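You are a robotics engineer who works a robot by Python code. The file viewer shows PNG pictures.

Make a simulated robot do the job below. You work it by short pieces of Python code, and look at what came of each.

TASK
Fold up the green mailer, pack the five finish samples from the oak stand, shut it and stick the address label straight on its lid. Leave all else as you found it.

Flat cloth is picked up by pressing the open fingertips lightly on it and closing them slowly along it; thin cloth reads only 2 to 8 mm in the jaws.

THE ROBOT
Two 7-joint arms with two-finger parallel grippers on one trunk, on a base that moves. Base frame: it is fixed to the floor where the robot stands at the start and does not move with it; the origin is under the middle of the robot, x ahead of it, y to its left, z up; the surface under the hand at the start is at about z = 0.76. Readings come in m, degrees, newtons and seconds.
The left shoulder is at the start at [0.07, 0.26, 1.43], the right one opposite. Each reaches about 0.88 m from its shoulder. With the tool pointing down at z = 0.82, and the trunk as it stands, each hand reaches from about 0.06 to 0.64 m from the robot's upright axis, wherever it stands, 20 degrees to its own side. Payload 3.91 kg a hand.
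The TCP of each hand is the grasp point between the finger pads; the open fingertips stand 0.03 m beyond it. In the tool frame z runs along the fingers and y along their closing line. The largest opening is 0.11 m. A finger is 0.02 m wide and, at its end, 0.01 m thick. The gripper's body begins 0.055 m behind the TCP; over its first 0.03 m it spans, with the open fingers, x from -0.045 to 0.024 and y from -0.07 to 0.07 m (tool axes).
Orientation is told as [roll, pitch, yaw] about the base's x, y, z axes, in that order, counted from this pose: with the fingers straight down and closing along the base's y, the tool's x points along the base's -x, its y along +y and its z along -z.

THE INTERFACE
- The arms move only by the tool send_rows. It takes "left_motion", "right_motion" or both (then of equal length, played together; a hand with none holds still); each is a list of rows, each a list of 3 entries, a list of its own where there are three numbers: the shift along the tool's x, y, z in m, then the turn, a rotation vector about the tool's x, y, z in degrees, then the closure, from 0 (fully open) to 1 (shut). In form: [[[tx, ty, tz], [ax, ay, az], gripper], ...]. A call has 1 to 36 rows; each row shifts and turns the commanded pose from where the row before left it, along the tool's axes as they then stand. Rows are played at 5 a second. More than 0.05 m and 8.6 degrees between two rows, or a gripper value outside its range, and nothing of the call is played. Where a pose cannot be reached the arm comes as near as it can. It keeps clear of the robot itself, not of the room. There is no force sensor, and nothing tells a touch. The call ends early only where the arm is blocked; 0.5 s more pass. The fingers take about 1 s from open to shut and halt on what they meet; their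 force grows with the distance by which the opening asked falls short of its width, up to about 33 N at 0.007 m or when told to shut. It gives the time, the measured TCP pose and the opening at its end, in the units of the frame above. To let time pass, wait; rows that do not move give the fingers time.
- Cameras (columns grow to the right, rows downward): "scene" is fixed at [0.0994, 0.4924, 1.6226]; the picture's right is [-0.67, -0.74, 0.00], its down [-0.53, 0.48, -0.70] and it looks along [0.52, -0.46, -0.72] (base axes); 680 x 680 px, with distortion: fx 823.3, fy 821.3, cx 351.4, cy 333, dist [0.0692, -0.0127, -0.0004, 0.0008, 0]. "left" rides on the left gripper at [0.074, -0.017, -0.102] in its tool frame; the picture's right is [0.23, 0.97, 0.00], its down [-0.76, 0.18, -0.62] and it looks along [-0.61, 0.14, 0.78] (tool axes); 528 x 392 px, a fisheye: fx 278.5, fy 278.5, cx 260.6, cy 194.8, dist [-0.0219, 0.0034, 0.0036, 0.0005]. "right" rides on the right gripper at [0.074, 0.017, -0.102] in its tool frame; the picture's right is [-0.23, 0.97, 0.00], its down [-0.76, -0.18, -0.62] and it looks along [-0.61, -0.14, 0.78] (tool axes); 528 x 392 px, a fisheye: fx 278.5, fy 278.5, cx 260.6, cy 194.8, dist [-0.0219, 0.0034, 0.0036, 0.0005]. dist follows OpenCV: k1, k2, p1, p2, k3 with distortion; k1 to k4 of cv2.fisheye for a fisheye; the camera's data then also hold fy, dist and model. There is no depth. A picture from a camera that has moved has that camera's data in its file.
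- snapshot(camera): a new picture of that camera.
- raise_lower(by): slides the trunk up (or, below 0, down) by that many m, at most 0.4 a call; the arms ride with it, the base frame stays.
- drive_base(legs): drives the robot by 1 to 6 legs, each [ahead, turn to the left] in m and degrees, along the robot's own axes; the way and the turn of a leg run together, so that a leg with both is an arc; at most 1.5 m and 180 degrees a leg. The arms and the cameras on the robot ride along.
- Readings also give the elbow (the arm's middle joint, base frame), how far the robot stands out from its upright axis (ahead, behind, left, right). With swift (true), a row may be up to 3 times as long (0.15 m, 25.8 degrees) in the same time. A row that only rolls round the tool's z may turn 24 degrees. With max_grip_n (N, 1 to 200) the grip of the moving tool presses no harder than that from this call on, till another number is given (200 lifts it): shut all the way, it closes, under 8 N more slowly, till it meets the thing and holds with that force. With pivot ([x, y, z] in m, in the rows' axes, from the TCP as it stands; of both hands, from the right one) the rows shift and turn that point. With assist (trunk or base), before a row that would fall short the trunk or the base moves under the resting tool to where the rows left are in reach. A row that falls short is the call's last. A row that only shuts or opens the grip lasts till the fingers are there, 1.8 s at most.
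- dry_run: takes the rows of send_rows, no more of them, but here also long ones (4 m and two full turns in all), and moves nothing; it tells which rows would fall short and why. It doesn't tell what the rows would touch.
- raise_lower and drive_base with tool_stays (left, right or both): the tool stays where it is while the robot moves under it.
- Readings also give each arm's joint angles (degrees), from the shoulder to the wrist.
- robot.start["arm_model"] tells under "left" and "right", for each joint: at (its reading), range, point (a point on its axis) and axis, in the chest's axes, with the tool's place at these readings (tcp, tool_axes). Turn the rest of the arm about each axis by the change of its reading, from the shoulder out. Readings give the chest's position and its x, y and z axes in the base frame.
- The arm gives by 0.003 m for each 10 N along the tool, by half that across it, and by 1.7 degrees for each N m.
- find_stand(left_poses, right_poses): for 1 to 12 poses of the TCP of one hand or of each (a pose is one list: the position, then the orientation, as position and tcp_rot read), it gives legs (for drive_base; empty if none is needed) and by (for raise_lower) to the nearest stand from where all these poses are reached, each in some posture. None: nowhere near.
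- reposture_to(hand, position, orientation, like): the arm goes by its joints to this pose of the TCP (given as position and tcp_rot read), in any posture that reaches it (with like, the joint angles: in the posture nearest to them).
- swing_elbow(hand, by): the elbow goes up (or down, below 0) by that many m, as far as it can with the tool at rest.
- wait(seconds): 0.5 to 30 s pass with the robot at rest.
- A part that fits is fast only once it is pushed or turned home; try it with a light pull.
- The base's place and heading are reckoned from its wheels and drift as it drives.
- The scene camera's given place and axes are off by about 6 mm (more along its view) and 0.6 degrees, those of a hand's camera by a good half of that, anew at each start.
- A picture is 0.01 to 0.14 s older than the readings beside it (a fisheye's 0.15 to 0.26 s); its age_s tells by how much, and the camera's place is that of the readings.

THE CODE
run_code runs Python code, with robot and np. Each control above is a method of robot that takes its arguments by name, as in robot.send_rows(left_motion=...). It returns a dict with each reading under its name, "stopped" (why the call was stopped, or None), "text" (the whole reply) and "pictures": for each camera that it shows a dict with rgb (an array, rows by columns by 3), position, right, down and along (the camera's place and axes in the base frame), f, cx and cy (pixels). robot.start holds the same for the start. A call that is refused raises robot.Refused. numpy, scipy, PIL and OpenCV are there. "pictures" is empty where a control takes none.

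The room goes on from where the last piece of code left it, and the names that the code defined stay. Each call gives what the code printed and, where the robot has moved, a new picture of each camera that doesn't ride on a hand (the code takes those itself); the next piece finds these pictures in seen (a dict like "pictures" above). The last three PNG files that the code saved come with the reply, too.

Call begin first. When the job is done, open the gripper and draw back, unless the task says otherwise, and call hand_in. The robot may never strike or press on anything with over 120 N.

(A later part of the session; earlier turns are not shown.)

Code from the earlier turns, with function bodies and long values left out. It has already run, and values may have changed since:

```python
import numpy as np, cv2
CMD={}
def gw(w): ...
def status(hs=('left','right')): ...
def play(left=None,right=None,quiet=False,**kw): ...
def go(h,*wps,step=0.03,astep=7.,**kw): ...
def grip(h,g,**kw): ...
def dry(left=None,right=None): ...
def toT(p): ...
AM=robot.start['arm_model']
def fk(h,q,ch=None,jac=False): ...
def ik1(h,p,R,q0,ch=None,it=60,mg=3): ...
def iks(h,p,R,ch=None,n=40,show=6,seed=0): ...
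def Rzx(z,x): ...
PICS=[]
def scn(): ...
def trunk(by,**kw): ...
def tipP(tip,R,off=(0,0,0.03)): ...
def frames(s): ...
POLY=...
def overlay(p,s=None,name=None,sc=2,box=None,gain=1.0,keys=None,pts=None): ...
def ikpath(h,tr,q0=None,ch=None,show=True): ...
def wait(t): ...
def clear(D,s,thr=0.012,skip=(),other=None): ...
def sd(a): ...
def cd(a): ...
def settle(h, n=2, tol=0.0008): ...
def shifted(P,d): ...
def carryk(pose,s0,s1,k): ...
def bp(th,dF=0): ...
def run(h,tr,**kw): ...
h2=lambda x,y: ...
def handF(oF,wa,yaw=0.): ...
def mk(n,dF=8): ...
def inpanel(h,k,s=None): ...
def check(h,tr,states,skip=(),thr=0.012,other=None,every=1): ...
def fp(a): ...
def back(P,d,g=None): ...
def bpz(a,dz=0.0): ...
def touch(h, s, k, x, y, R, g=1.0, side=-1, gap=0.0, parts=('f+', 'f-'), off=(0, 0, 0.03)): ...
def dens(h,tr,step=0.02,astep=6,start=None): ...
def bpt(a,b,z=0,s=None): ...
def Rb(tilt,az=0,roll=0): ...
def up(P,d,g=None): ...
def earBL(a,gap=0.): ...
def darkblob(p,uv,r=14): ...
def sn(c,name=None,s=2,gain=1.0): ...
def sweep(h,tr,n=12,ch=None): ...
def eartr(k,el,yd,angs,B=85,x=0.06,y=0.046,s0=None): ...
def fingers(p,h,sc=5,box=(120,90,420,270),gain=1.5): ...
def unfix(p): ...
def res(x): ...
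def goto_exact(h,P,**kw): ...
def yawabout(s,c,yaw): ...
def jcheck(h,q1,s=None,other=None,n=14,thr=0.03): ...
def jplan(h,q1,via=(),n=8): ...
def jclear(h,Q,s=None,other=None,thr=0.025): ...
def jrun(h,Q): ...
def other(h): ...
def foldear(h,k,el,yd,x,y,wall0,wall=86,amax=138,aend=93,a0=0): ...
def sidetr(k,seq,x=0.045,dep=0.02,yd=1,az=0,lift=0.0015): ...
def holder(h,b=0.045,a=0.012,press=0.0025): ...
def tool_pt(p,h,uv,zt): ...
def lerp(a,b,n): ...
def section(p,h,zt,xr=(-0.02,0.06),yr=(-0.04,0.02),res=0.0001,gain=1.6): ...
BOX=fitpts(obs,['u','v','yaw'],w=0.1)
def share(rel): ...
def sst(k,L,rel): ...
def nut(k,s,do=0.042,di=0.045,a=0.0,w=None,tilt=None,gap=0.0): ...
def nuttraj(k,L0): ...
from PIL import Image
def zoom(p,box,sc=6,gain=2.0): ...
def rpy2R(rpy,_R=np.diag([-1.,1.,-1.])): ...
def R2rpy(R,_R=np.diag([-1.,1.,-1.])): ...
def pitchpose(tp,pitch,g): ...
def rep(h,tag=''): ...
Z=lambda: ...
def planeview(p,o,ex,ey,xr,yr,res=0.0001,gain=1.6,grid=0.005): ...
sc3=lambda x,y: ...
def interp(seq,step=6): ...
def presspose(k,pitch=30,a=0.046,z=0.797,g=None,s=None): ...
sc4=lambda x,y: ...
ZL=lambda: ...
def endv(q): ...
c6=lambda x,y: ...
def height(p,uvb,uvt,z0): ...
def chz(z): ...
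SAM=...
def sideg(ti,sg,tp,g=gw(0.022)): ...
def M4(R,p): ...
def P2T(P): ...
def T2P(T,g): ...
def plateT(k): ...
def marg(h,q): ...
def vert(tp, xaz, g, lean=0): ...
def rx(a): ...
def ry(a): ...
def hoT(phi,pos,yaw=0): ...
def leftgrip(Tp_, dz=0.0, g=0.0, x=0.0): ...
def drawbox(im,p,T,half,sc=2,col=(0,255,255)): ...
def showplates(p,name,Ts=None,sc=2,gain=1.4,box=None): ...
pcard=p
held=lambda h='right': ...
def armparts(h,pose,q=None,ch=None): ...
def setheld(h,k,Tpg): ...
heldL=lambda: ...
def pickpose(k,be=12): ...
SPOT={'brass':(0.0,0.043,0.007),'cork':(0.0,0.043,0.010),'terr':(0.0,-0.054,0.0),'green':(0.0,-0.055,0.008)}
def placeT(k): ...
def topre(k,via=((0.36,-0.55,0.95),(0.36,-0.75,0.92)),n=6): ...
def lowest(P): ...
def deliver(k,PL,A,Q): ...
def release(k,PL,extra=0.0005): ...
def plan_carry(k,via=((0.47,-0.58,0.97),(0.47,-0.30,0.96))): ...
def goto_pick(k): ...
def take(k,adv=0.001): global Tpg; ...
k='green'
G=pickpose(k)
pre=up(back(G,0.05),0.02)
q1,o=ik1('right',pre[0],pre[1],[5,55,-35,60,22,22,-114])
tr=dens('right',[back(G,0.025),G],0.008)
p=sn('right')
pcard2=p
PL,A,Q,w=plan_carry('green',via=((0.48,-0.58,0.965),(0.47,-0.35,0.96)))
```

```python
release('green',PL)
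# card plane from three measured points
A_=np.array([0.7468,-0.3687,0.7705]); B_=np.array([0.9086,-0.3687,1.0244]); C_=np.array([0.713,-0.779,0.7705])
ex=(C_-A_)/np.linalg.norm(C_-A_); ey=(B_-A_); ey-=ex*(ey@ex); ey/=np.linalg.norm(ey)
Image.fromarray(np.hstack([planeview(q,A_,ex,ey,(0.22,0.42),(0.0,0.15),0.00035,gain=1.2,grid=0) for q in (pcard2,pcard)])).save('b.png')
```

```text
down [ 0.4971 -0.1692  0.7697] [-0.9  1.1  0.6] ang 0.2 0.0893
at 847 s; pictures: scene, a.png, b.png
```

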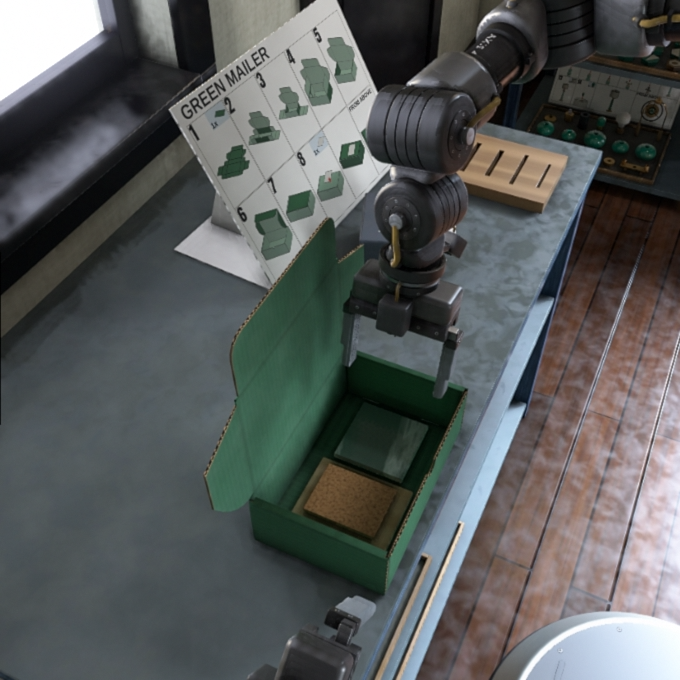

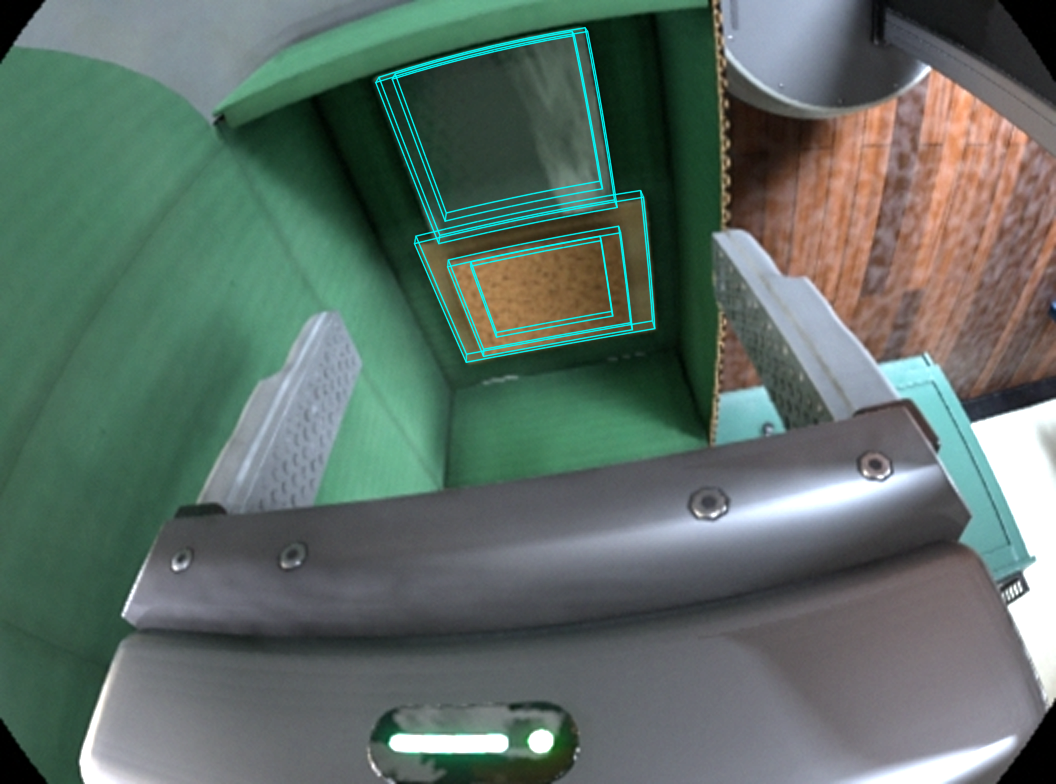

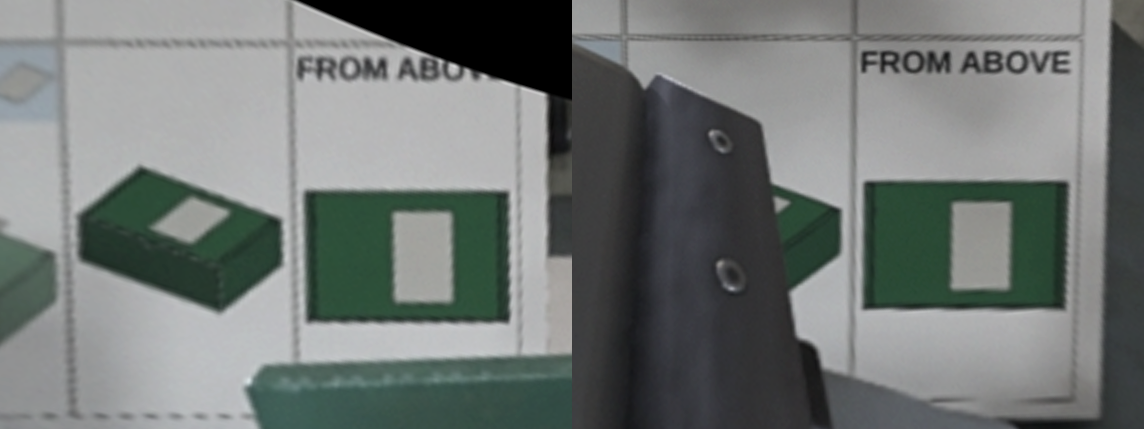

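```python
BOX.update(B=90,F=90.5,lid=-2)
def flappose(k,az,cam,x=0.046,s_=0.104,g=1.0,st=None):
    st=st or dict(BOX,DL=0,DR=0); T=frames(st)[k]; sy=np.sign(POLY[k][3][1]) if not isinstance(POLY[k],np.ndarray) else np.sign(POLY[k][3,1])
    z=T[:3,:3]@np.array([-sd(az),-sy*cd(az),0]); xx=cam*(T[:3,:3]@np.array([cd(az),-sy*sd(az),0]))
    R=Rzx(z,xx); return [tipP((T@[x,sy*s_,-0.0014,1])[:3],R),R,g]
def flapstates(phi=45,D=93):
    S=[dict(BOX,DL=d,DR=d,lid=BOX['lid']-6*min(1,d/20)) for d in np.linspace(0,D,17)]
    return S+[dict(BOX,DL=D,DR=D,lid=l) for l in np.linspace(S[-1]['lid'],phi,12)[1:]]
FS=flapstates()
def bestsweep(h,tr,ch,n=14):
    rg=np.array(AM[h]['range']); res=[]
    for q0 in iks(h,tr[len(tr)//2][0],tr[len(tr)//2][1],ch,n=n,show=0)[:10]:
        m=len(tr)//2; a=ikpath(h,tr[m::-1],q0,ch,show=False); b=ikpath(h,tr[m:],q0,ch,show=False); out=a[::-1]+b[1:]
        Q=np.array([q for q,_ in out]); res.append((sum(not o for _,o in out),-np.minimum(Q-rg[:,0],rg[:,1]-Q).min(),Q))
    if not res: return None
    res.sort(key=lambda a:a[:2]); return res[0]
for z in (1.42,1.33):
  for az in (25,45):
    for cam in (1,-1):
      for h,k in (('left','DL'),('right','DR')):
        P=flappose(k,az,cam); tr=[carryk(P,FS[0],s,k) for s in FS[::3]]
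        r=bestsweep(h,tr,chz(z),n=10)
        print(z,az,cam,h,None if r is None else (r[0],int(-r[1]),r[2][0].round().astype(int).tolist(),r[2][-1].round().astype(int).tolist()))
```

```text
1.42 25 1 left (1, 3, [81, 30, -120, 73, -37, 20, 51], [59, 6, -144, 96, -23, -105, 169])
1.42 25 1 right (0, 3, [32, -14, 7, 72, 34, -107, -121], [6, 8, -76, 81, 69, -23, 20])
1.42 25 -1 left (0, 8, [87, 26, -135, 75, -24, 23, -120], [55, 7, -138, 91, -56, -106, 17])
1.42 25 -1 right (0, 5, [73, 22, -101, 68, -52, 11, -134], [53, -2, -133, 85, -55, -104, 10])
1.42 45 1 left (2, 3, [56, 32, -69, 54, -65, 21, 14], [52, 0, -144, 79, -22, -112, 169])
1.42 45 1 right (1, 3, [66, 28, -97, 64, -39, 27, 39], [50, -8, -144, 72, -24, -112, 169])
1.42 45 -1 left (1, 3, [55, 31, -64, 52, -69, 18, -169], [51, -1, -144, 75, -31, -112, 8])
1.42 45 -1 right (1, 3, [57, 25, -70, 57, -61, 16, -159], [46, -9, -144, 64, -48, -112, 15])
1.33 25 1 left (3, 3, [83, 36, -100, 81, -57, 15, 48], [40, 25, -87, 116, -81, -112, 169])
1.33 25 1 right (4, 3, [32, -20, 17, 84, -3, -112, -91], [59, 8, -124, 106, -39, -111, 164])
1.33 25 -1 left (2, 3, [97, 31, -130, 85, -32, 23, -118], [85, -20, -144, 102, -81, -51, 58])
1.33 25 -1 right (2, 3, [98, 20, -134, 84, -26, 22, -108], [78, -20, -144, 90, -81, -56, 70])
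1.33 45 1 left (5, 3, [40, -19, 49, 77, -6, -112, -109], [46, 24, -91, 115, -81, -112, 169])
1.33 45 1 right (4, 3, [38, -20, 37, 77, 9, -112, -112], [62, -5, -144, 89, -24, -112, 169])
1.33 45 -1 left (3, 3, [90, 38, -132, 80, -12, 36, -120], [67, 2, -144, 98, -19, -112, -5])
1.33 45 -1 right (3, 3, [92, 27, -138, 81, -2, 31, -108], [65, -7, -144, 92, -6, -112, -19])
at 847 s; pictures: none, as the robot has not moved
```

```python
FS=flapstates(33)
RES={}
for z in (1.425,):
  for az in (22,30):
    for cam in (1,-1):
      for h,k in (('left','DL'),('right','DR')):
        P=flappose(k,az,cam); tr=[back(P,0.04)]+[carryk(P,FS[0],s,k) for s in FS[::3]]
        r=bestsweep(h,tr,chz(z),n=16); RES[az,cam,h]=r
        w={}
        for Pp,s,q in zip(tr,[FS[0]]+FS[::3],r[2]):
            for a,b,d in clear(armparts(h,Pp,q,chz(z)),s,0.012,skip=[('f',k)]): w[a,b]=min(w.get((a,b),99),d)
        print(z,az,cam,h,r[0],int(-r[1]),r[2][0].round().astype(int).tolist(),r[2][-1].round().astype(int).tolist(),w)
```

```text
1.425 22 1 left 0 3 [71, 33, -88, 71, -65, 6, 37] [68, 11, -143, 105, -20, -89, 165] {}
1.425 22 1 right 0 3 [81, 23, -109, 74, -50, 13, 53] [59, 7, -124, 97, -43, -90, 169] {}
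1.425 22 -1 left 0 7 [85, 31, -118, 77, -43, 18, -129] [67, 12, -139, 105, -33, -89, -6] {}
1.425 22 -1 right 0 9 [80, 23, -107, 73, -51, 12, -128] [58, 5, -120, 95, -61, -90, 3] {}
1.425 30 1 left 1 3 [91, 30, -141, 78, -15, 29, 62] [65, 8, -144, 102, -23, -98, 169] {}
1.425 30 1 right 0 3 [89, 22, -135, 77, -18, 24, 66] [60, 3, -133, 95, -33, -97, 169] {}
1.425 30 -1 left 0 8 [90, 31, -139, 77, -17, 28, -119] [60, 10, -134, 99, -56, -99, 12] {}
1.425 30 -1 right 0 7 [76, 28, -104, 73, -47, 17, -133] [56, 3, -126, 92, -54, -98, 3] {}
at 847 s; pictures: none, as the robot has not moved
```

```python
run('right',dens('right',[shifted([CMD['right'][0],CMD['right'][1],gw(0.03)],(-0.05,-0.10,0.0))],0.03),quiet=True)
grip('left',gw(0.03),quiet=True)
trunk(0.122); status()
PRE={}; QQ={}
for h,k,via in (('right','DR',[(0.46,-0.36,1.06)]),('left','DL',[(0.46,0.16,1.06)])):
    P=flappose(k,22,-1,g=gw(0.03)); PRE[h]=back(P,0.055)
    q1,o=ik1(h,PRE[h][0],PRE[h][1],RES[22,-1,h][2][0]); print(h,o,q1.round())
    QQ[h]=jplan(h,q1,via=via,n=8); jclear(h,QQ[h],other=other(h))
    for q in QQ[h]: P,R_,_=fk(h,q); print(q.round(),toT(P).round(3),toT(R_[:,2]).round(2))
```

```text
chest [ 0.0079 -0.1454  1.417 ]
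left meas [0.4026 0.1794 1.0407] err [0. 0. 0.] ang 0.0 w 0.0296 q [58.5, 71.7, -85.5, 111.1, -45.8, 14.9, 125.9] elb [0.2094 0.4618 1.3414]
right meas [ 0.4375 -0.2788  1.0459] err [0. 0. 0.] ang 0.0 w 0.0307 q [78.1, 28.1, -97.2, 114.1, -70.5, -13.4, 82.1] elb [ 0.4094 -0.5631  1.3434]
right True [  82.   25. -106.   76.  -53.   13. -127.]
jclear {}
[ 80.  30. -99. 112. -71.  -8.  56.] [ 0.444 -0.302  1.049] [-0.05  0.18 -0.98]
[  82.   33. -100.  110.  -71.   -4.   30.] [ 0.451 -0.327  1.054] [-0.09  0.16 -0.98]
[  84.   35. -102.  107.  -71.    1.    4.] [ 0.458 -0.352  1.059] [-0.13  0.15 -0.98]
[  85.   34. -103.  102.  -68.    4.  -22.] [ 0.478 -0.352  1.055] [-0.14  0.19 -0.97]
[  84.   32. -104.   95.  -65.    6.  -49.] [ 0.505 -0.339  1.047] [-0.12  0.24 -0.96]
[  83.   30. -105.   89.  -61.    8.  -75.] [ 0.532 -0.327  1.04 ] [-0.1   0.29 -0.95]
[  83.   28. -105.   83.  -57.   11. -101.] [ 0.559 -0.314  1.032] [-0.07  0.33 -0.94]
[  82.   25. -106.   76.  -53.   13. -127.] [ 0.586 -0.302  1.024] [-0.03  0.37 -0.93]
left True [  87.   33. -118.   79.  -45.   19. -128.]
jclear {}
[ 63.  69. -89. 109. -46.  17.  94.] [0.421 0.173 1.047] [-0.   -0.65 -0.76]
[ 68.  66. -92. 106. -47.  18.  62.] [0.442 0.166 1.054] [-0.01 -0.64 -0.77]
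[ 73.  63. -96. 103. -48.  19.  31.] [0.462 0.159 1.059] [-0.03 -0.63 -0.78]
[  77.   58. -100.   99.  -47.   20.   -1.] [0.487 0.143 1.052] [-0.04 -0.6  -0.8 ]
[  80.   52. -105.   94.  -47.   20.  -33.] [0.512 0.128 1.045] [-0.05 -0.56 -0.83]
[  83.   46. -109.   89.  -47.   19.  -65.] [0.537 0.113 1.038] [-0.06 -0.51 -0.86]
[  85.   39. -114.   84.  -46.   19.  -96.] [0.561 0.097 1.031] [-0.05 -0.44 -0.9 ]
[  87.   33. -118.   79.  -45.   19. -128.] [0.586 0.082 1.024] [-0.03 -0.37 -0.93]
at 852 s; pictures: scene
```

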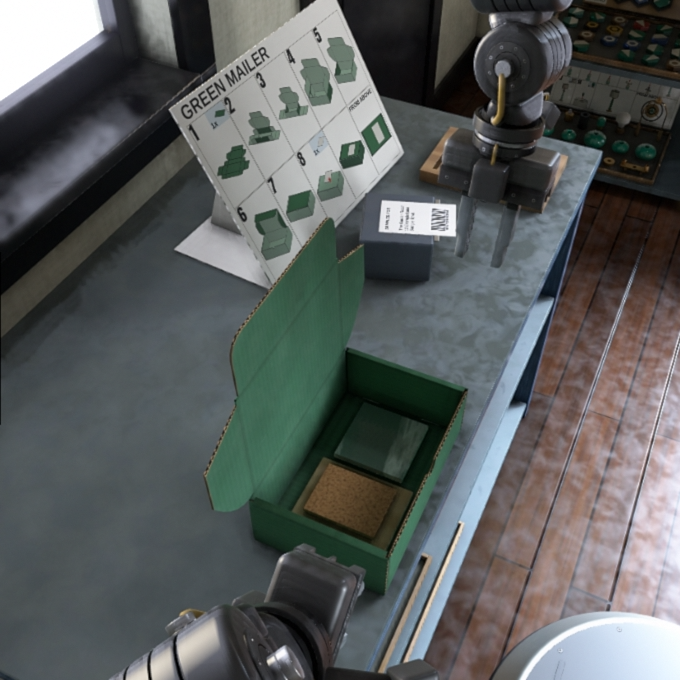

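```python
ps=sn('scene')
pr0=sn('right'); 
jrun('right',QQ['right']); go('right',PRE['right'],step=0.01,quiet=True)
pl0=sn('left')
jrun('left',QQ['left']); go('left',PRE['left'],step=0.01,quiet=True); wait(0.5)
pr=sn('right'); pl=sn('left')
overlay(pr0,BOX,'a.png',gain=1.4); overlay(pr,BOX,'b.png',gain=1.4); overlay(pl,BOX,'c.png',gain=1.4)
```

```text
right meas [ 0.5873 -0.3021  1.0286] err [0.0009 0.0004 0.0001] ang 0.3 w 0.0307 q [82.4, 24.9, -107.1, 76.4, -52.6, 13.0, -126.7] elb [ 0.4267 -0.5413  1.3645]
left meas [0.5869 0.0823 1.0218] err [0.0005 0.0014 0.0001] ang 0.2 w 0.0296 q [87.3, 32.7, -118.4, 79.2, -44.4, 18.8, -128.3] elb [0.4149 0.2906 1.3841]
at 873 s; pictures: scene, a.png, b.png, c.png
```

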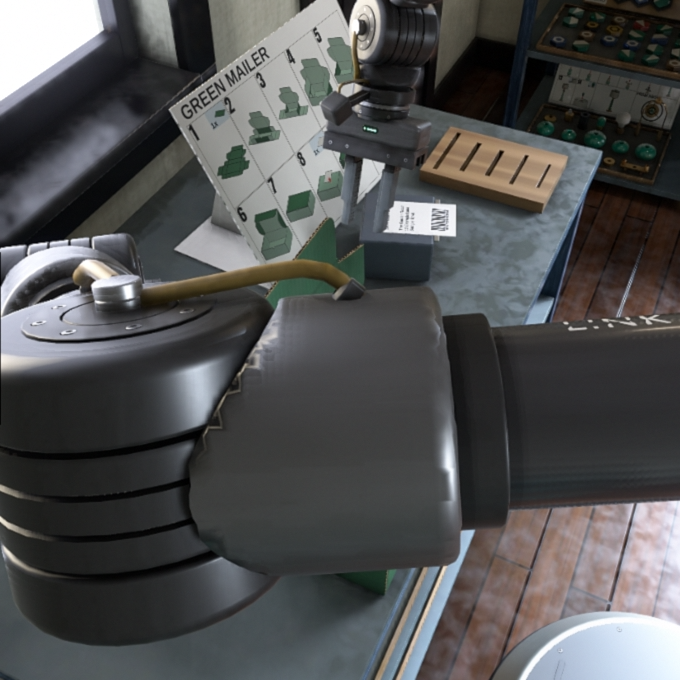

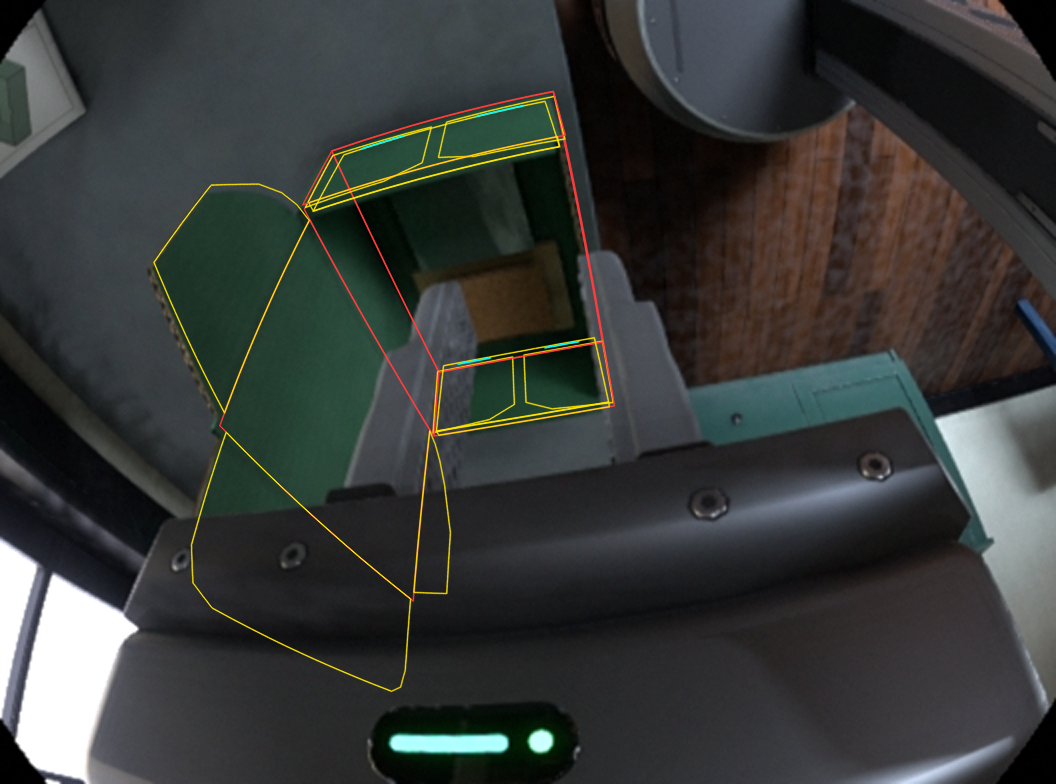

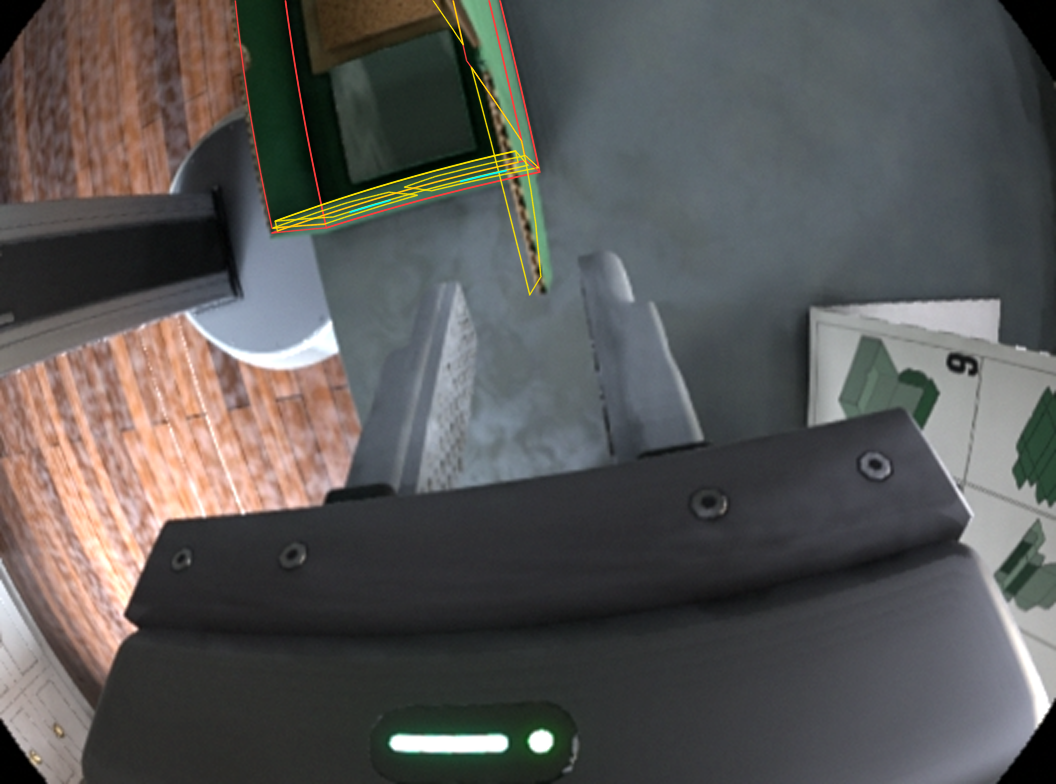

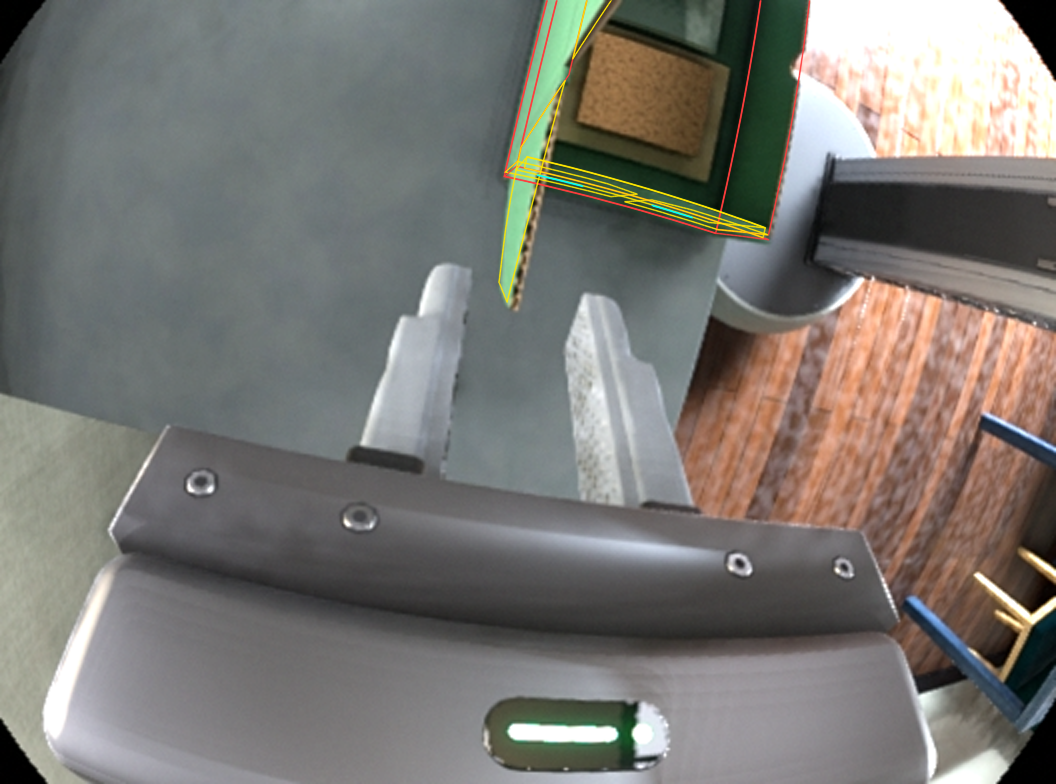

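```python
BOX.update(yaw=0.8)
FS=flapstates(33)
GP={h:flappose(k,22,-1,g=gw(0.03)) for h,k in (('right','DR'),('left','DL'))}
play(left=dens('left',[GP['left']],0.012),right=dens('right',[GP['right']],0.012)); wait(0.5)
pr=sn('right'); pl=sn('left')
Image.fromarray(np.hstack([overlay(pl,BOX,None,sc=3,box=(170,0,350,260),gain=1.4),overlay(pr,BOX,None,sc=3,box=(170,0,350,260),gain=1.4)])).save('a.png')
TR={h:[carryk([GP[h][0],GP[h][1],1.0],FS[0],s,k) for s in FS] for h,k in (('right','DR'),('left','DL'))}
dry(left=TR['left'],right=TR['right']);
```

```text
left meas [0.5826 0.0634 0.9729] err [ 0.0005  0.001  -0.0005] ang 0.1 w 0.0296 q [81.4, 29.5, -118.3, 74.9, -40.9, 16.4, -128.2] elb [0.4161 0.2716 1.3504]
right meas [ 0.5876 -0.2788  0.9739] err [0.0007 0.0012 0.0005] ang 0.3 w 0.0307 q [77.4, 19.6, -108.9, 68.4, -49.0, 13.1, -129.6] elb [ 0.4301 -0.5106  1.3273]
DRY 28 ['every row is in reach']
at 875 s; pictures: scene, a.png
```

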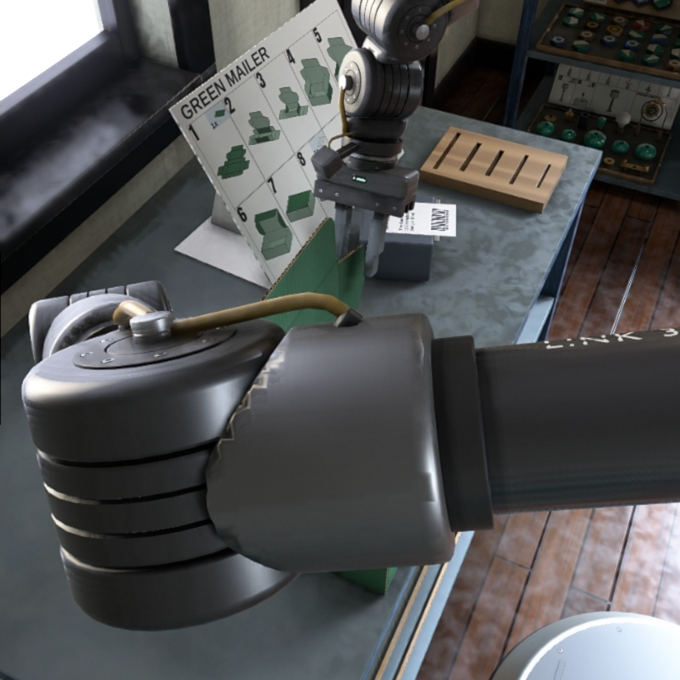

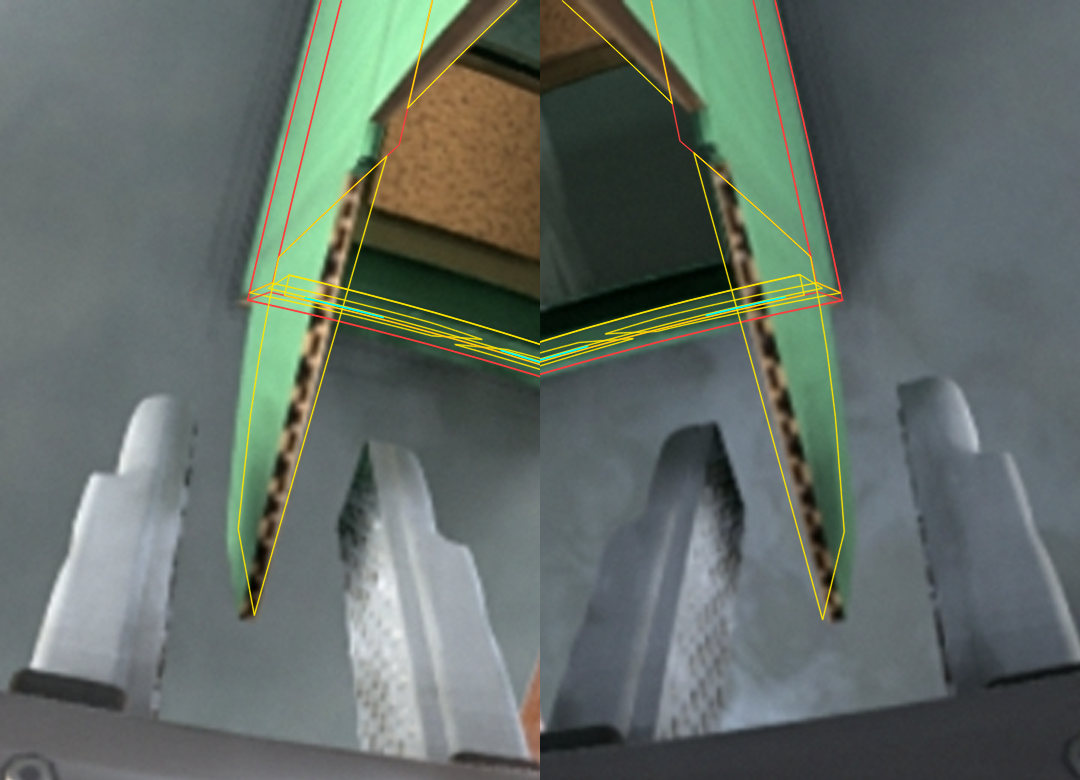

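```python
both=lambda g,**kw: play(left=[[CMD['left'][0],CMD['left'][1],g]],right=[[CMD['right'][0],CMD['right'][1],g]],quiet=True,**kw)
both(gw(0.009)); both(1.0,max_grip_n=12); wait(0.5); rep('left'); rep('right')
play(left=TR['left'][:9],right=TR['right'][:9],quiet=True); rep('left'); rep('right')
play(left=TR['left'][9:17],right=TR['right'][9:17],quiet=True); wait(0.5); rep('left'); rep('right'); status()
pr=sn('right'); pl=sn('left')
overlay(pl,FS[16],'a.png',gain=1.6); overlay(pr,FS[16],'b.png',gain=1.6)
```

```text
[0.5815 0.0521 0.9447] [ 0.2  0.9 -0.9] ang 0.4 0.0023
 [ 0.5865 -0.2685  0.9442] [ 0.9  0.3 -1.4] ang 0.3 0.0025
 [0.5597 0.0366 0.9475] [ 0.8 -0.8 -1.8] ang 0.6 0.0026
 [ 0.5634 -0.2563  0.9493] [ 0.4 -0.5  0.1] ang 0.3 0.0025
 [0.5458 0.003  0.949 ] [-0.1 -0.7 -2.1] ang 0.4 0.0026
 [ 0.5482 -0.222   0.9506] [-0.8  0.1 -0.5] ang 0.3 0.0023
left meas [0.5385 0.0023 0.9781] err [-0.0001 -0.0007 -0.0021] ang 0.4 w 0.0026 q [74.6, 21.1, -102.2, 93.4, -69.5, -29.2, -15.7] elb [0.4288 0.2175 1.3135]
right meas [ 0.5409 -0.2217  0.9797] err [-0.0008  0.0001 -0.0005] ang 0.3 w 0.0023 q [73.1, 9.3, -98.9, 84.2, -73.0, -29.2, -15.7] elb [ 0.4368 -0.4413  1.2985]
at 882 s; pictures: scene, a.png, b.png
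```

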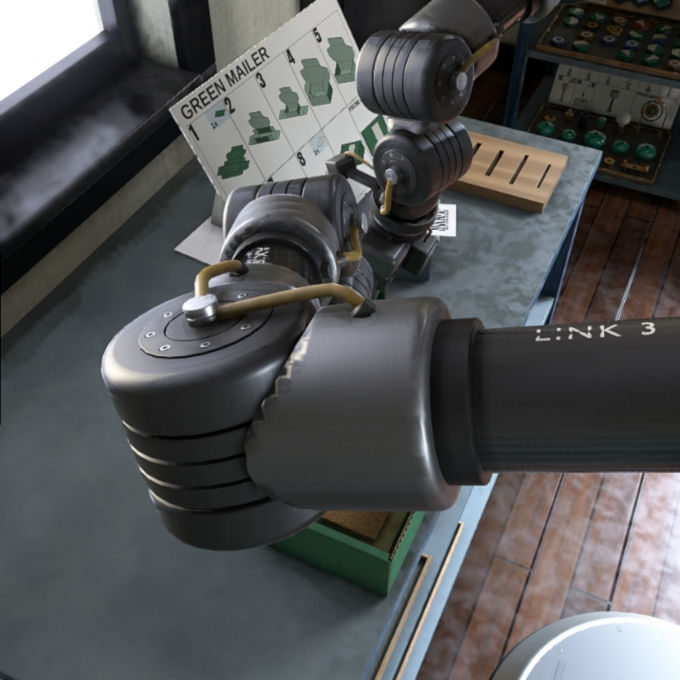

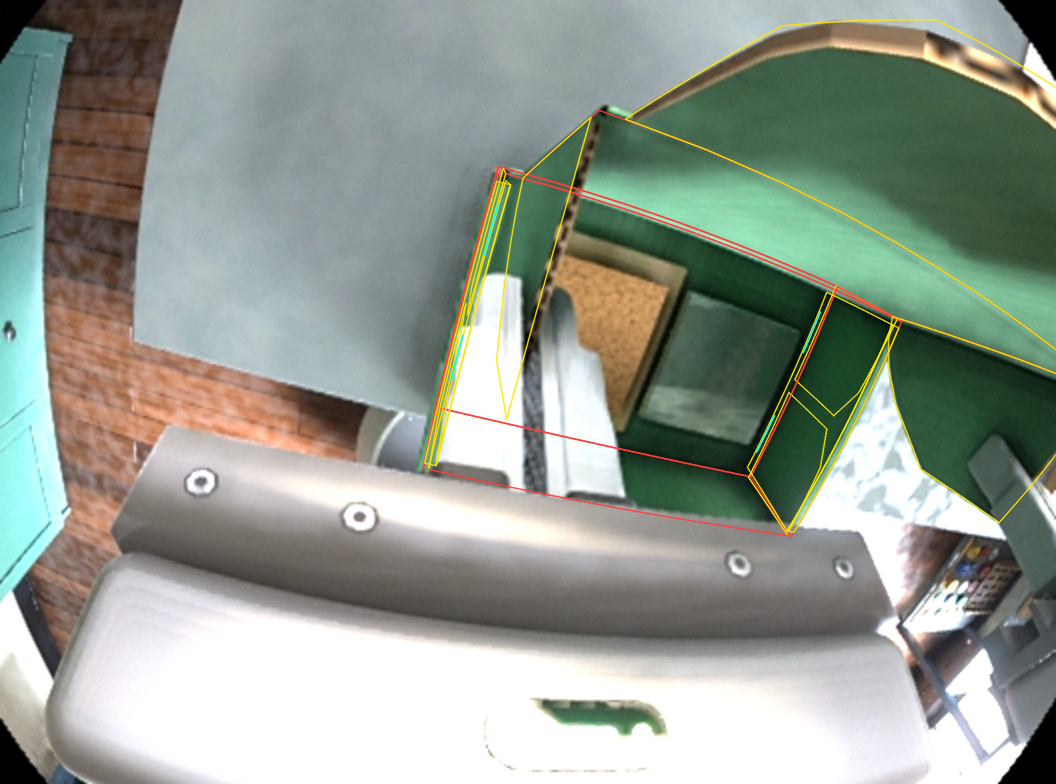

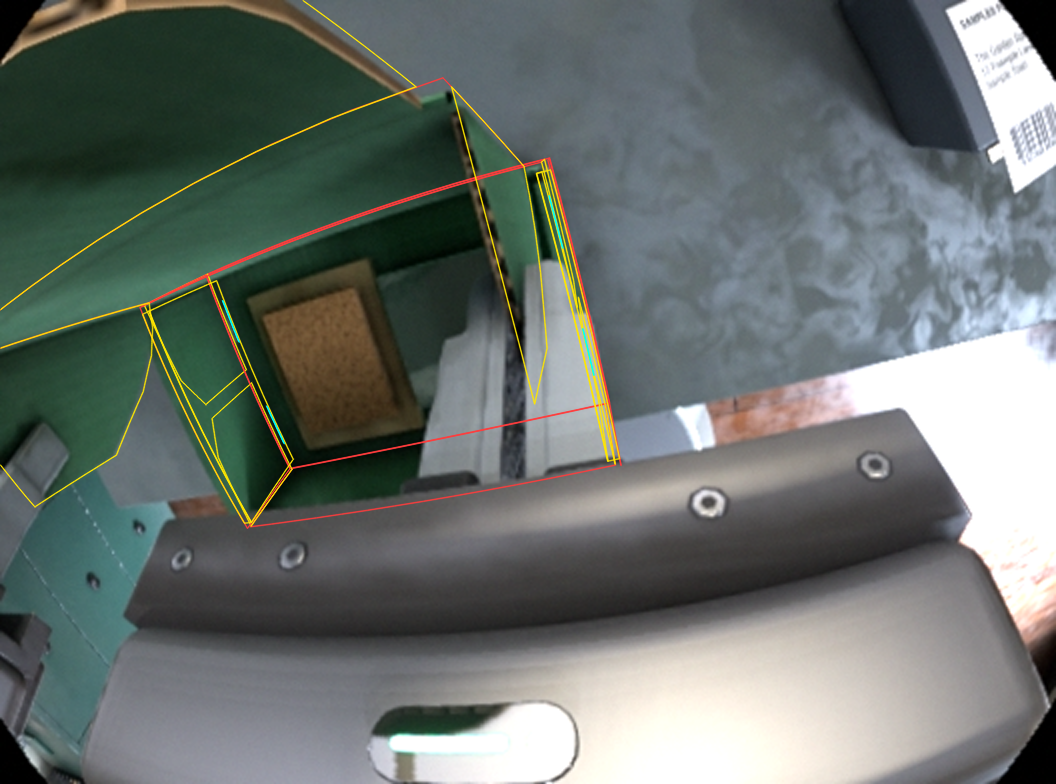

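```python
print([round(s['lid']) for s in FS[16:]])
play(left=TR['left'][17:22],right=TR['right'][17:22],quiet=True); wait(0.5); e1=rep('left'); e2=rep('right')
pl=sn('left'); overlay(pl,FS[21],'c.png',gain=1.3)
if max(np.abs(e1).max(),np.abs(e2).max())<0.004:
    dry(left=TR['left'][22:],right=TR['right'][22:])
    play(left=TR['left'][22:],right=TR['right'][22:],quiet=True); wait(0.5); rep('left'); rep('right'); status()
    pr=sn('right'); pl=sn('left')
    overlay(pl,FS[-1],'a.png',gain=1.4); overlay(pr,FS[-1],'b.png',gain=1.6)
```

```text
[-8, -4, -1, 3, 7, 11, 14, 18, 22, 26, 29, 33]
 [0.5137 0.0031 0.935 ] [ 1.1 -0.1 -0.5] ang 0.2 0.0026
 [ 0.5146 -0.2229  0.9374] [-1.  -0.2  2. ] ang 0.5 0.0023
DRY 6 ['every row is in reach']
 [0.481  0.0017 0.9043] [-0.7 -1.   0.3] ang 0.2 0.0026
 [ 0.4844 -0.2238  0.9061] [-0.6 -0.7  2. ] ang 0.5 0.0023
left meas [0.4564 0.0008 0.9214] err [-0.0007 -0.001   0.0003] ang 0.2 w 0.0026 q [61.2, 14.4, -125.8, 104.7, -58.9, -92.5, 7.0] elb [0.3996 0.1789 1.2178]
right meas [ 0.4597 -0.2236  0.9231] err [-0.0006 -0.0007  0.002 ] ang 0.5 w 0.0023 q [55.7, 5.6, -115.2, 95.8, -74.4, -92.2, 11.3] elb [ 0.3841 -0.4221  1.1905]
at 886 s; pictures: scene, c.png, a.png, b.png
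```

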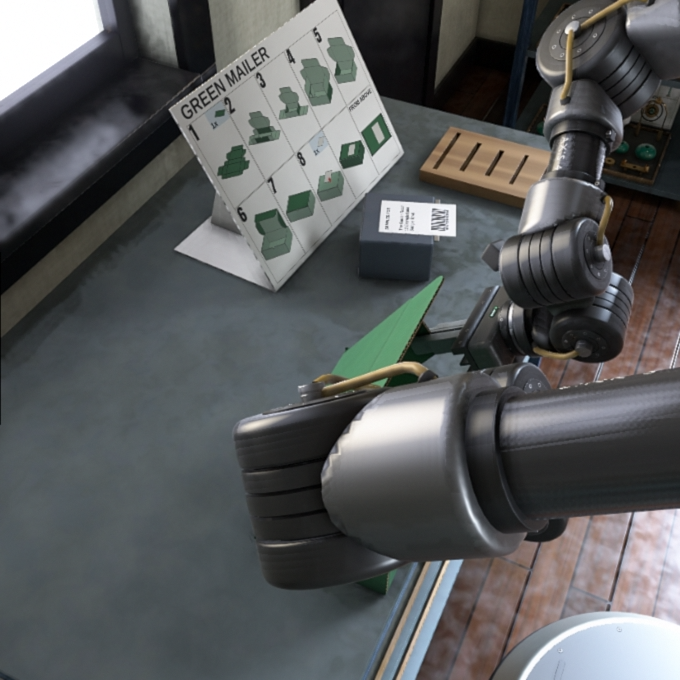

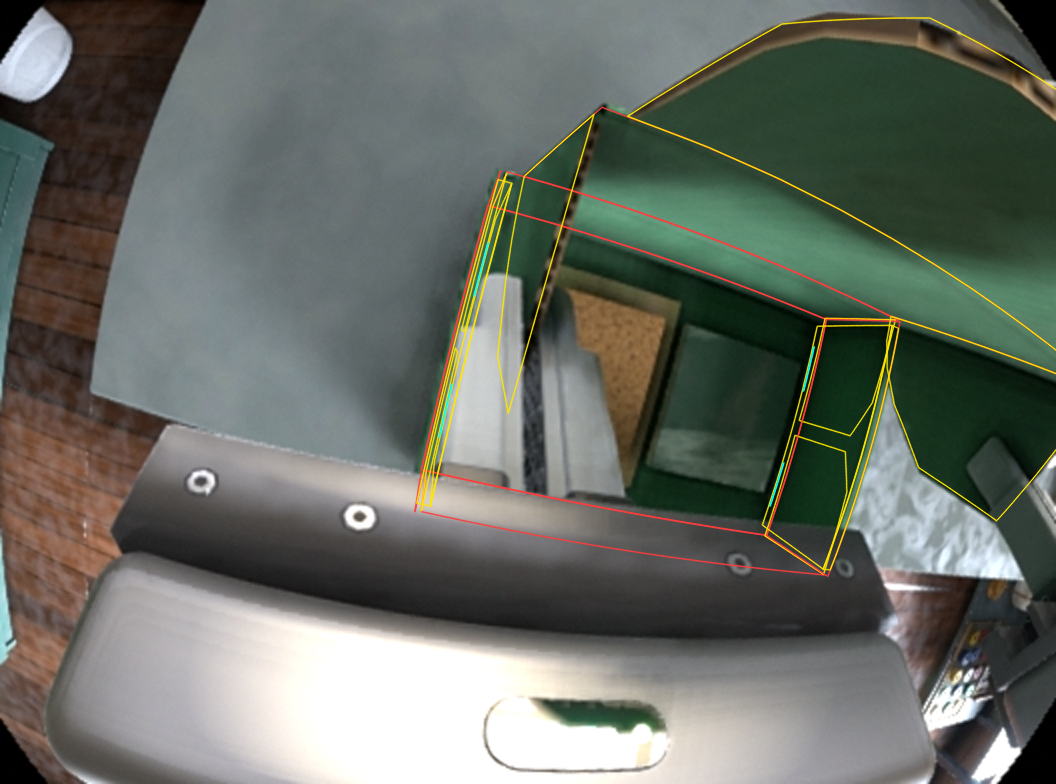

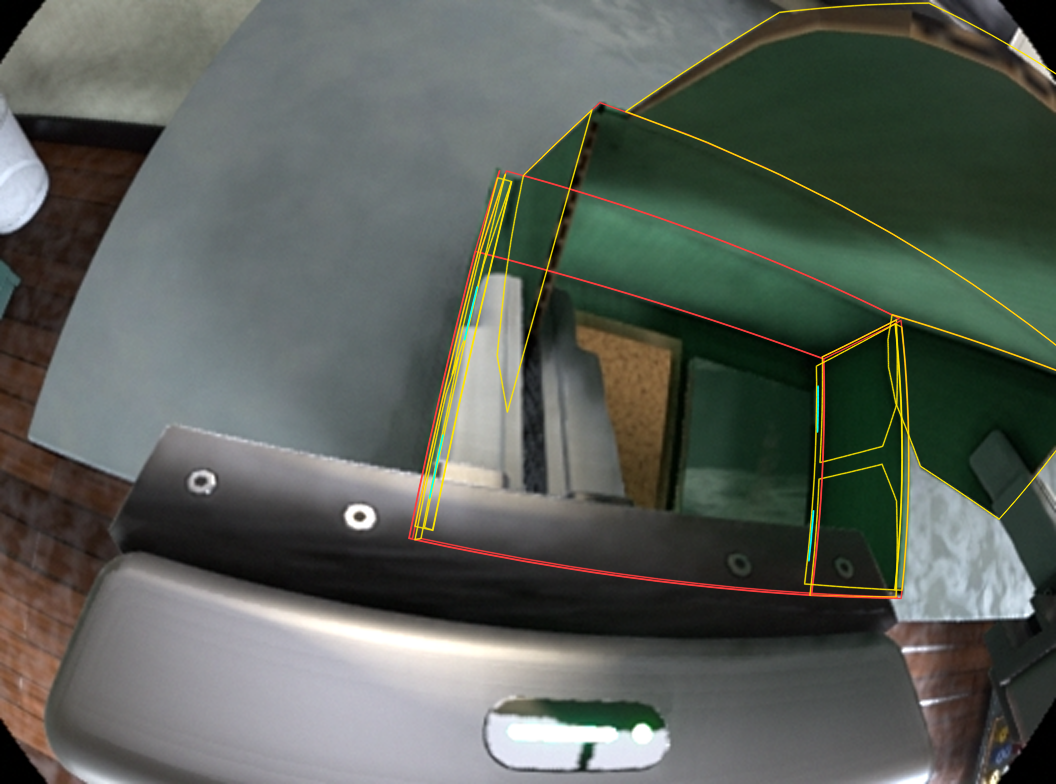

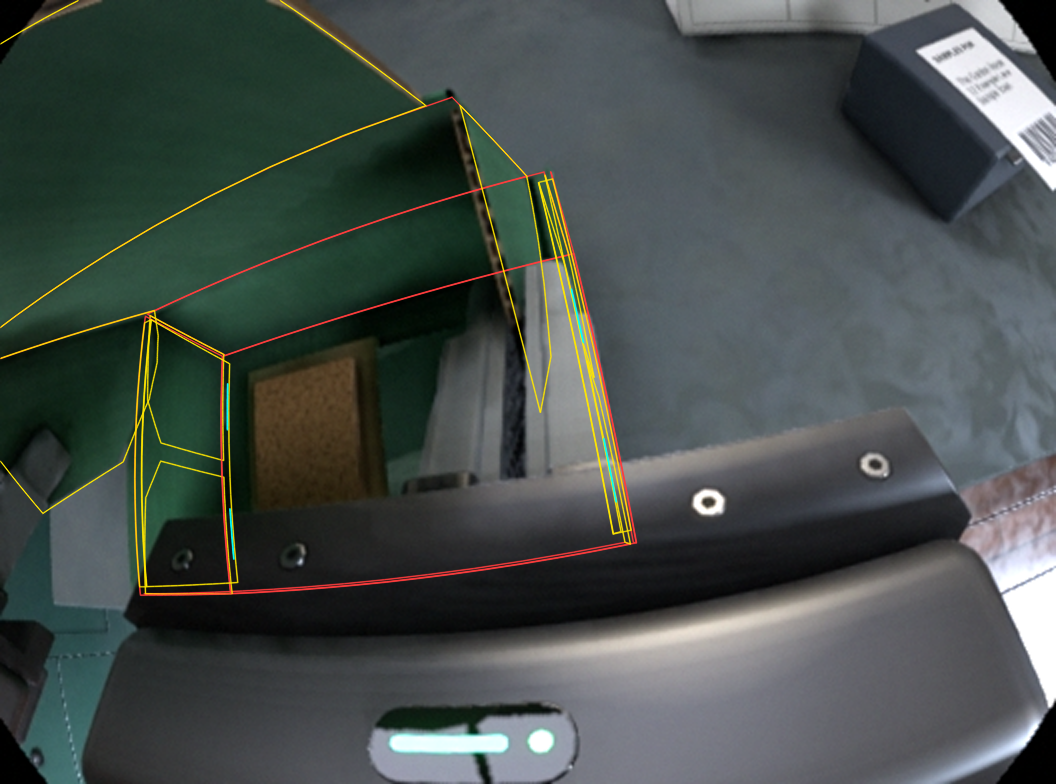

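```python
FS2=[dict(FS[-1],lid=l) for l in (36,39,42)]
T2={h:[carryk([GP[h][0],GP[h][1],1.0],FS[0],s,k) for s in FS2] for h,k in (('right','DR'),('left','DL'))}
r=dry(left=T2['left'],right=T2['right'])
sE=FS[-1]
for h,k in (('right','DR'),('left','DL')): check(h,T2[h],FS2,skip=[('f',k)],other=other(h))
if 'every row is in reach' in r['text']:
    play(left=T2['left'],right=T2['right'],quiet=True); wait(0.5); rep('left'); rep('right'); sE=FS2[-1]
both(gw(0.009),max_grip_n=200); wait(0.5); both(gw(0.022)); wait(1.0); status()
pr=sn('right'); pl=sn('left')
overlay(pl,sE,'a.png',gain=1.4); overlay(pr,sE,'b.png',gain=1.6)
```

```text
DRY 3 ['every row is in reach']
check right 3 {}
check left 3 {}
 [0.4727 0.0018 0.8872] [-0.6 -0.6 -1.2] ang 0.6 0.0026
 [ 0.4768 -0.2227  0.8905] [0.5 0.5 2.1] ang 0.3 0.0026
left meas [0.4466 0.0011 0.9   ] err [ 0.0004 -0.0006 -0.0014] ang 0.1 w 0.0224 q [57.2, 9.9, -132.9, 97.7, -55.9, -102.1, 12.4] elb [0.3854 0.1532 1.1937]
right meas [ 0.4508 -0.2227  0.9018] err [0.0015 0.0003 0.0004] ang 0.0 w 0.0222 q [53.1, 1.7, -123.8, 89.0, -69.7, -100.7, 15.9] elb [ 0.3655 -0.3959  1.1706]
at 892 s; pictures: scene, a.png, b.png
```

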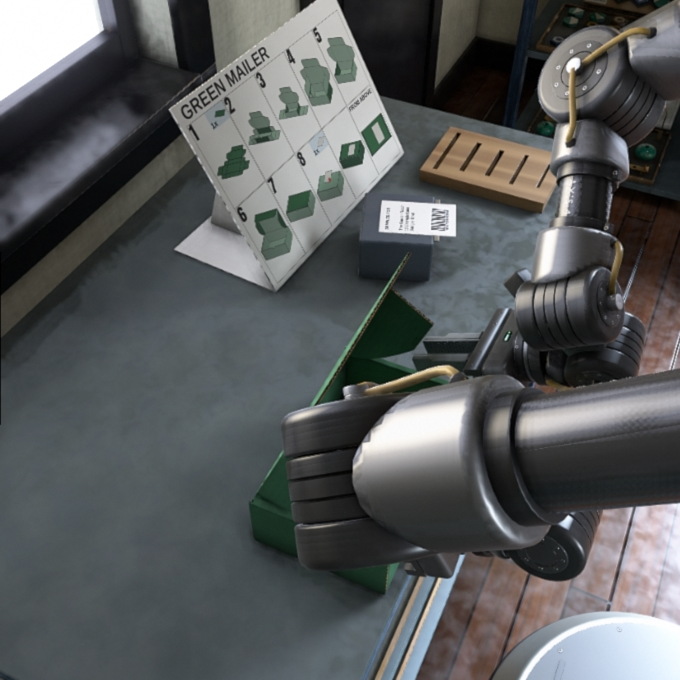

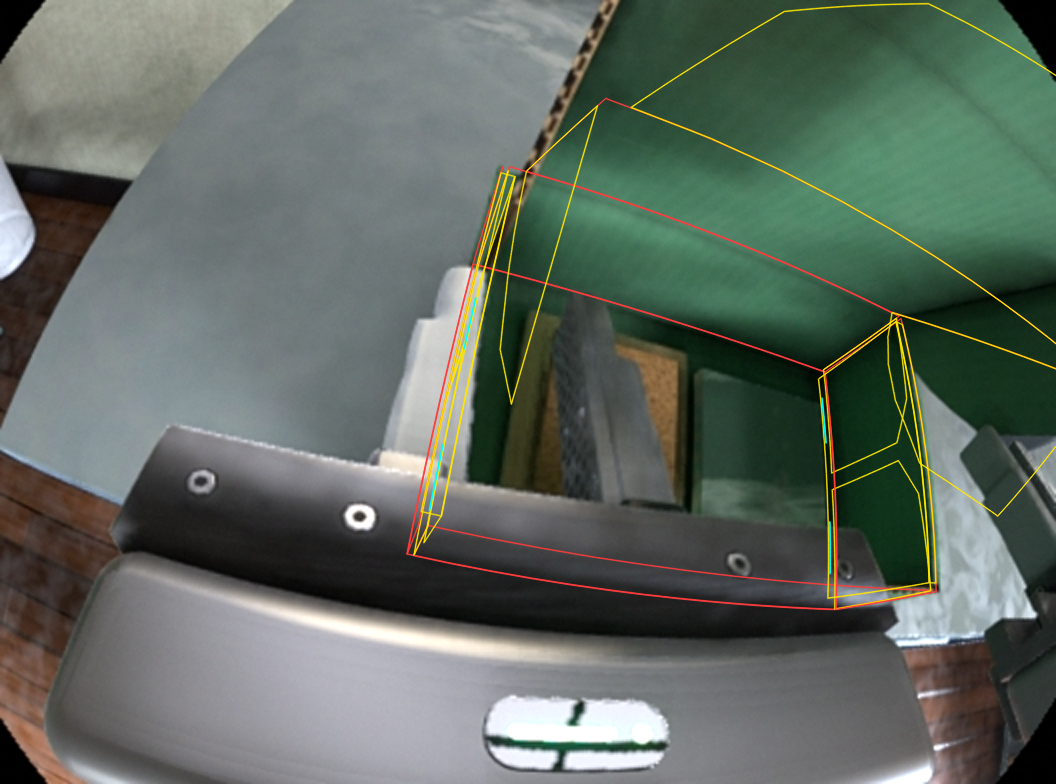

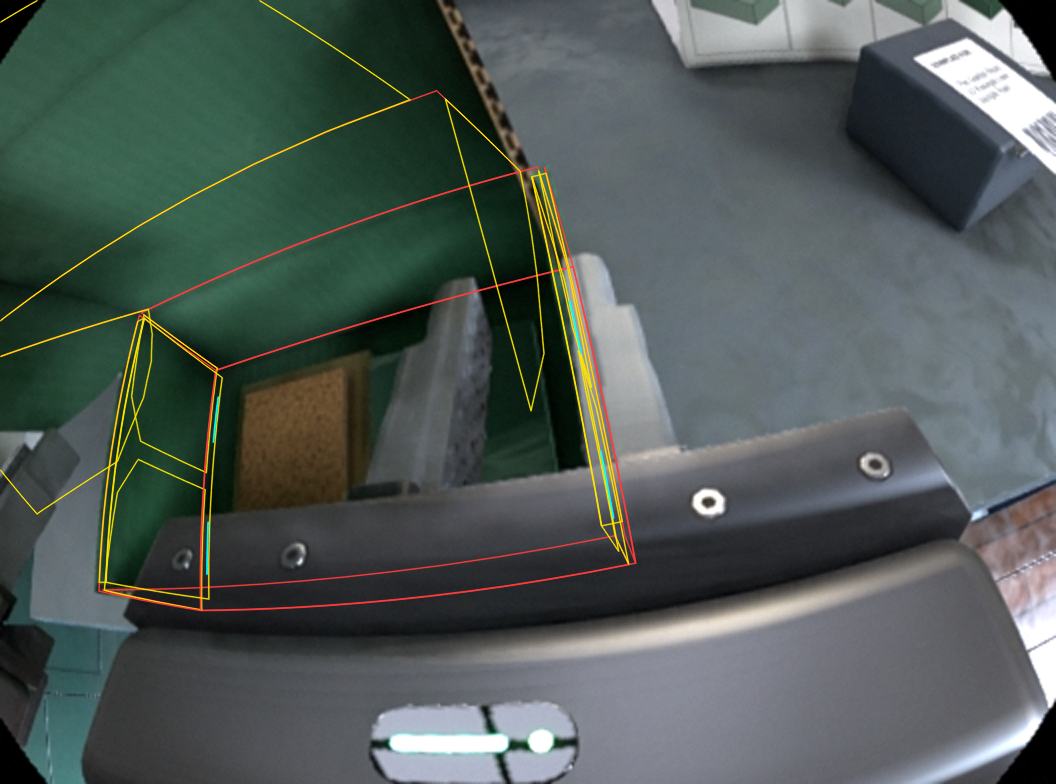

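```python
BOX.update(lid=22,DL=87,DR=87)
tl=dens('left',[back(CMD['left'],0.03),shifted(back(CMD['left'],0.04),(0,0.10,0.03))],0.02); tr_=dens('right',[back(CMD['right'],0.03),shifted(back(CMD['right'],0.04),(0,-0.10,0.03))],0.02)
check('left',tl,BOX); check('right',tr_,BOX); r=dry(left=tl,right=tr_)
if 'every row is in reach' in r['text']: play(left=tl,right=tr_); wait(0.5)
ps=sn('scene'); pr=sn('right'); pl=sn('left')
overlay(pl,BOX,'a.png',gain=1.4); overlay(pr,BOX,'b.png',gain=1.6); overlay(ps,BOX,'c.png',sc=3,box=(230,230,520,560))
```

```text
check left 8 {('f-', 'DL'): (12, 0)}
check right 8 {('f+', 'DR'): (12, 0)}
DRY 8 ["left hand would fall short: row 1, 2, 4, 5, 6, 7, 8 (row 1: the arm would meet the robot's body; short by 0.014 m and 0.0 degrees; another posture of the arm reaches the last pose; with assist the robot looks for a place from which the rows are in reach)", "right hand would fall short: row 2, 3, 4, 5, 6, 7, 8 (row 2: the arm would meet the robot's body; short by 0.007 m and 0.0 degrees; another posture of the arm reaches the last pose; with assist the robot looks for a place from which the rows are in reach)"]
at 892 s; pictures: scene, a.png, b.png, c.png
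```

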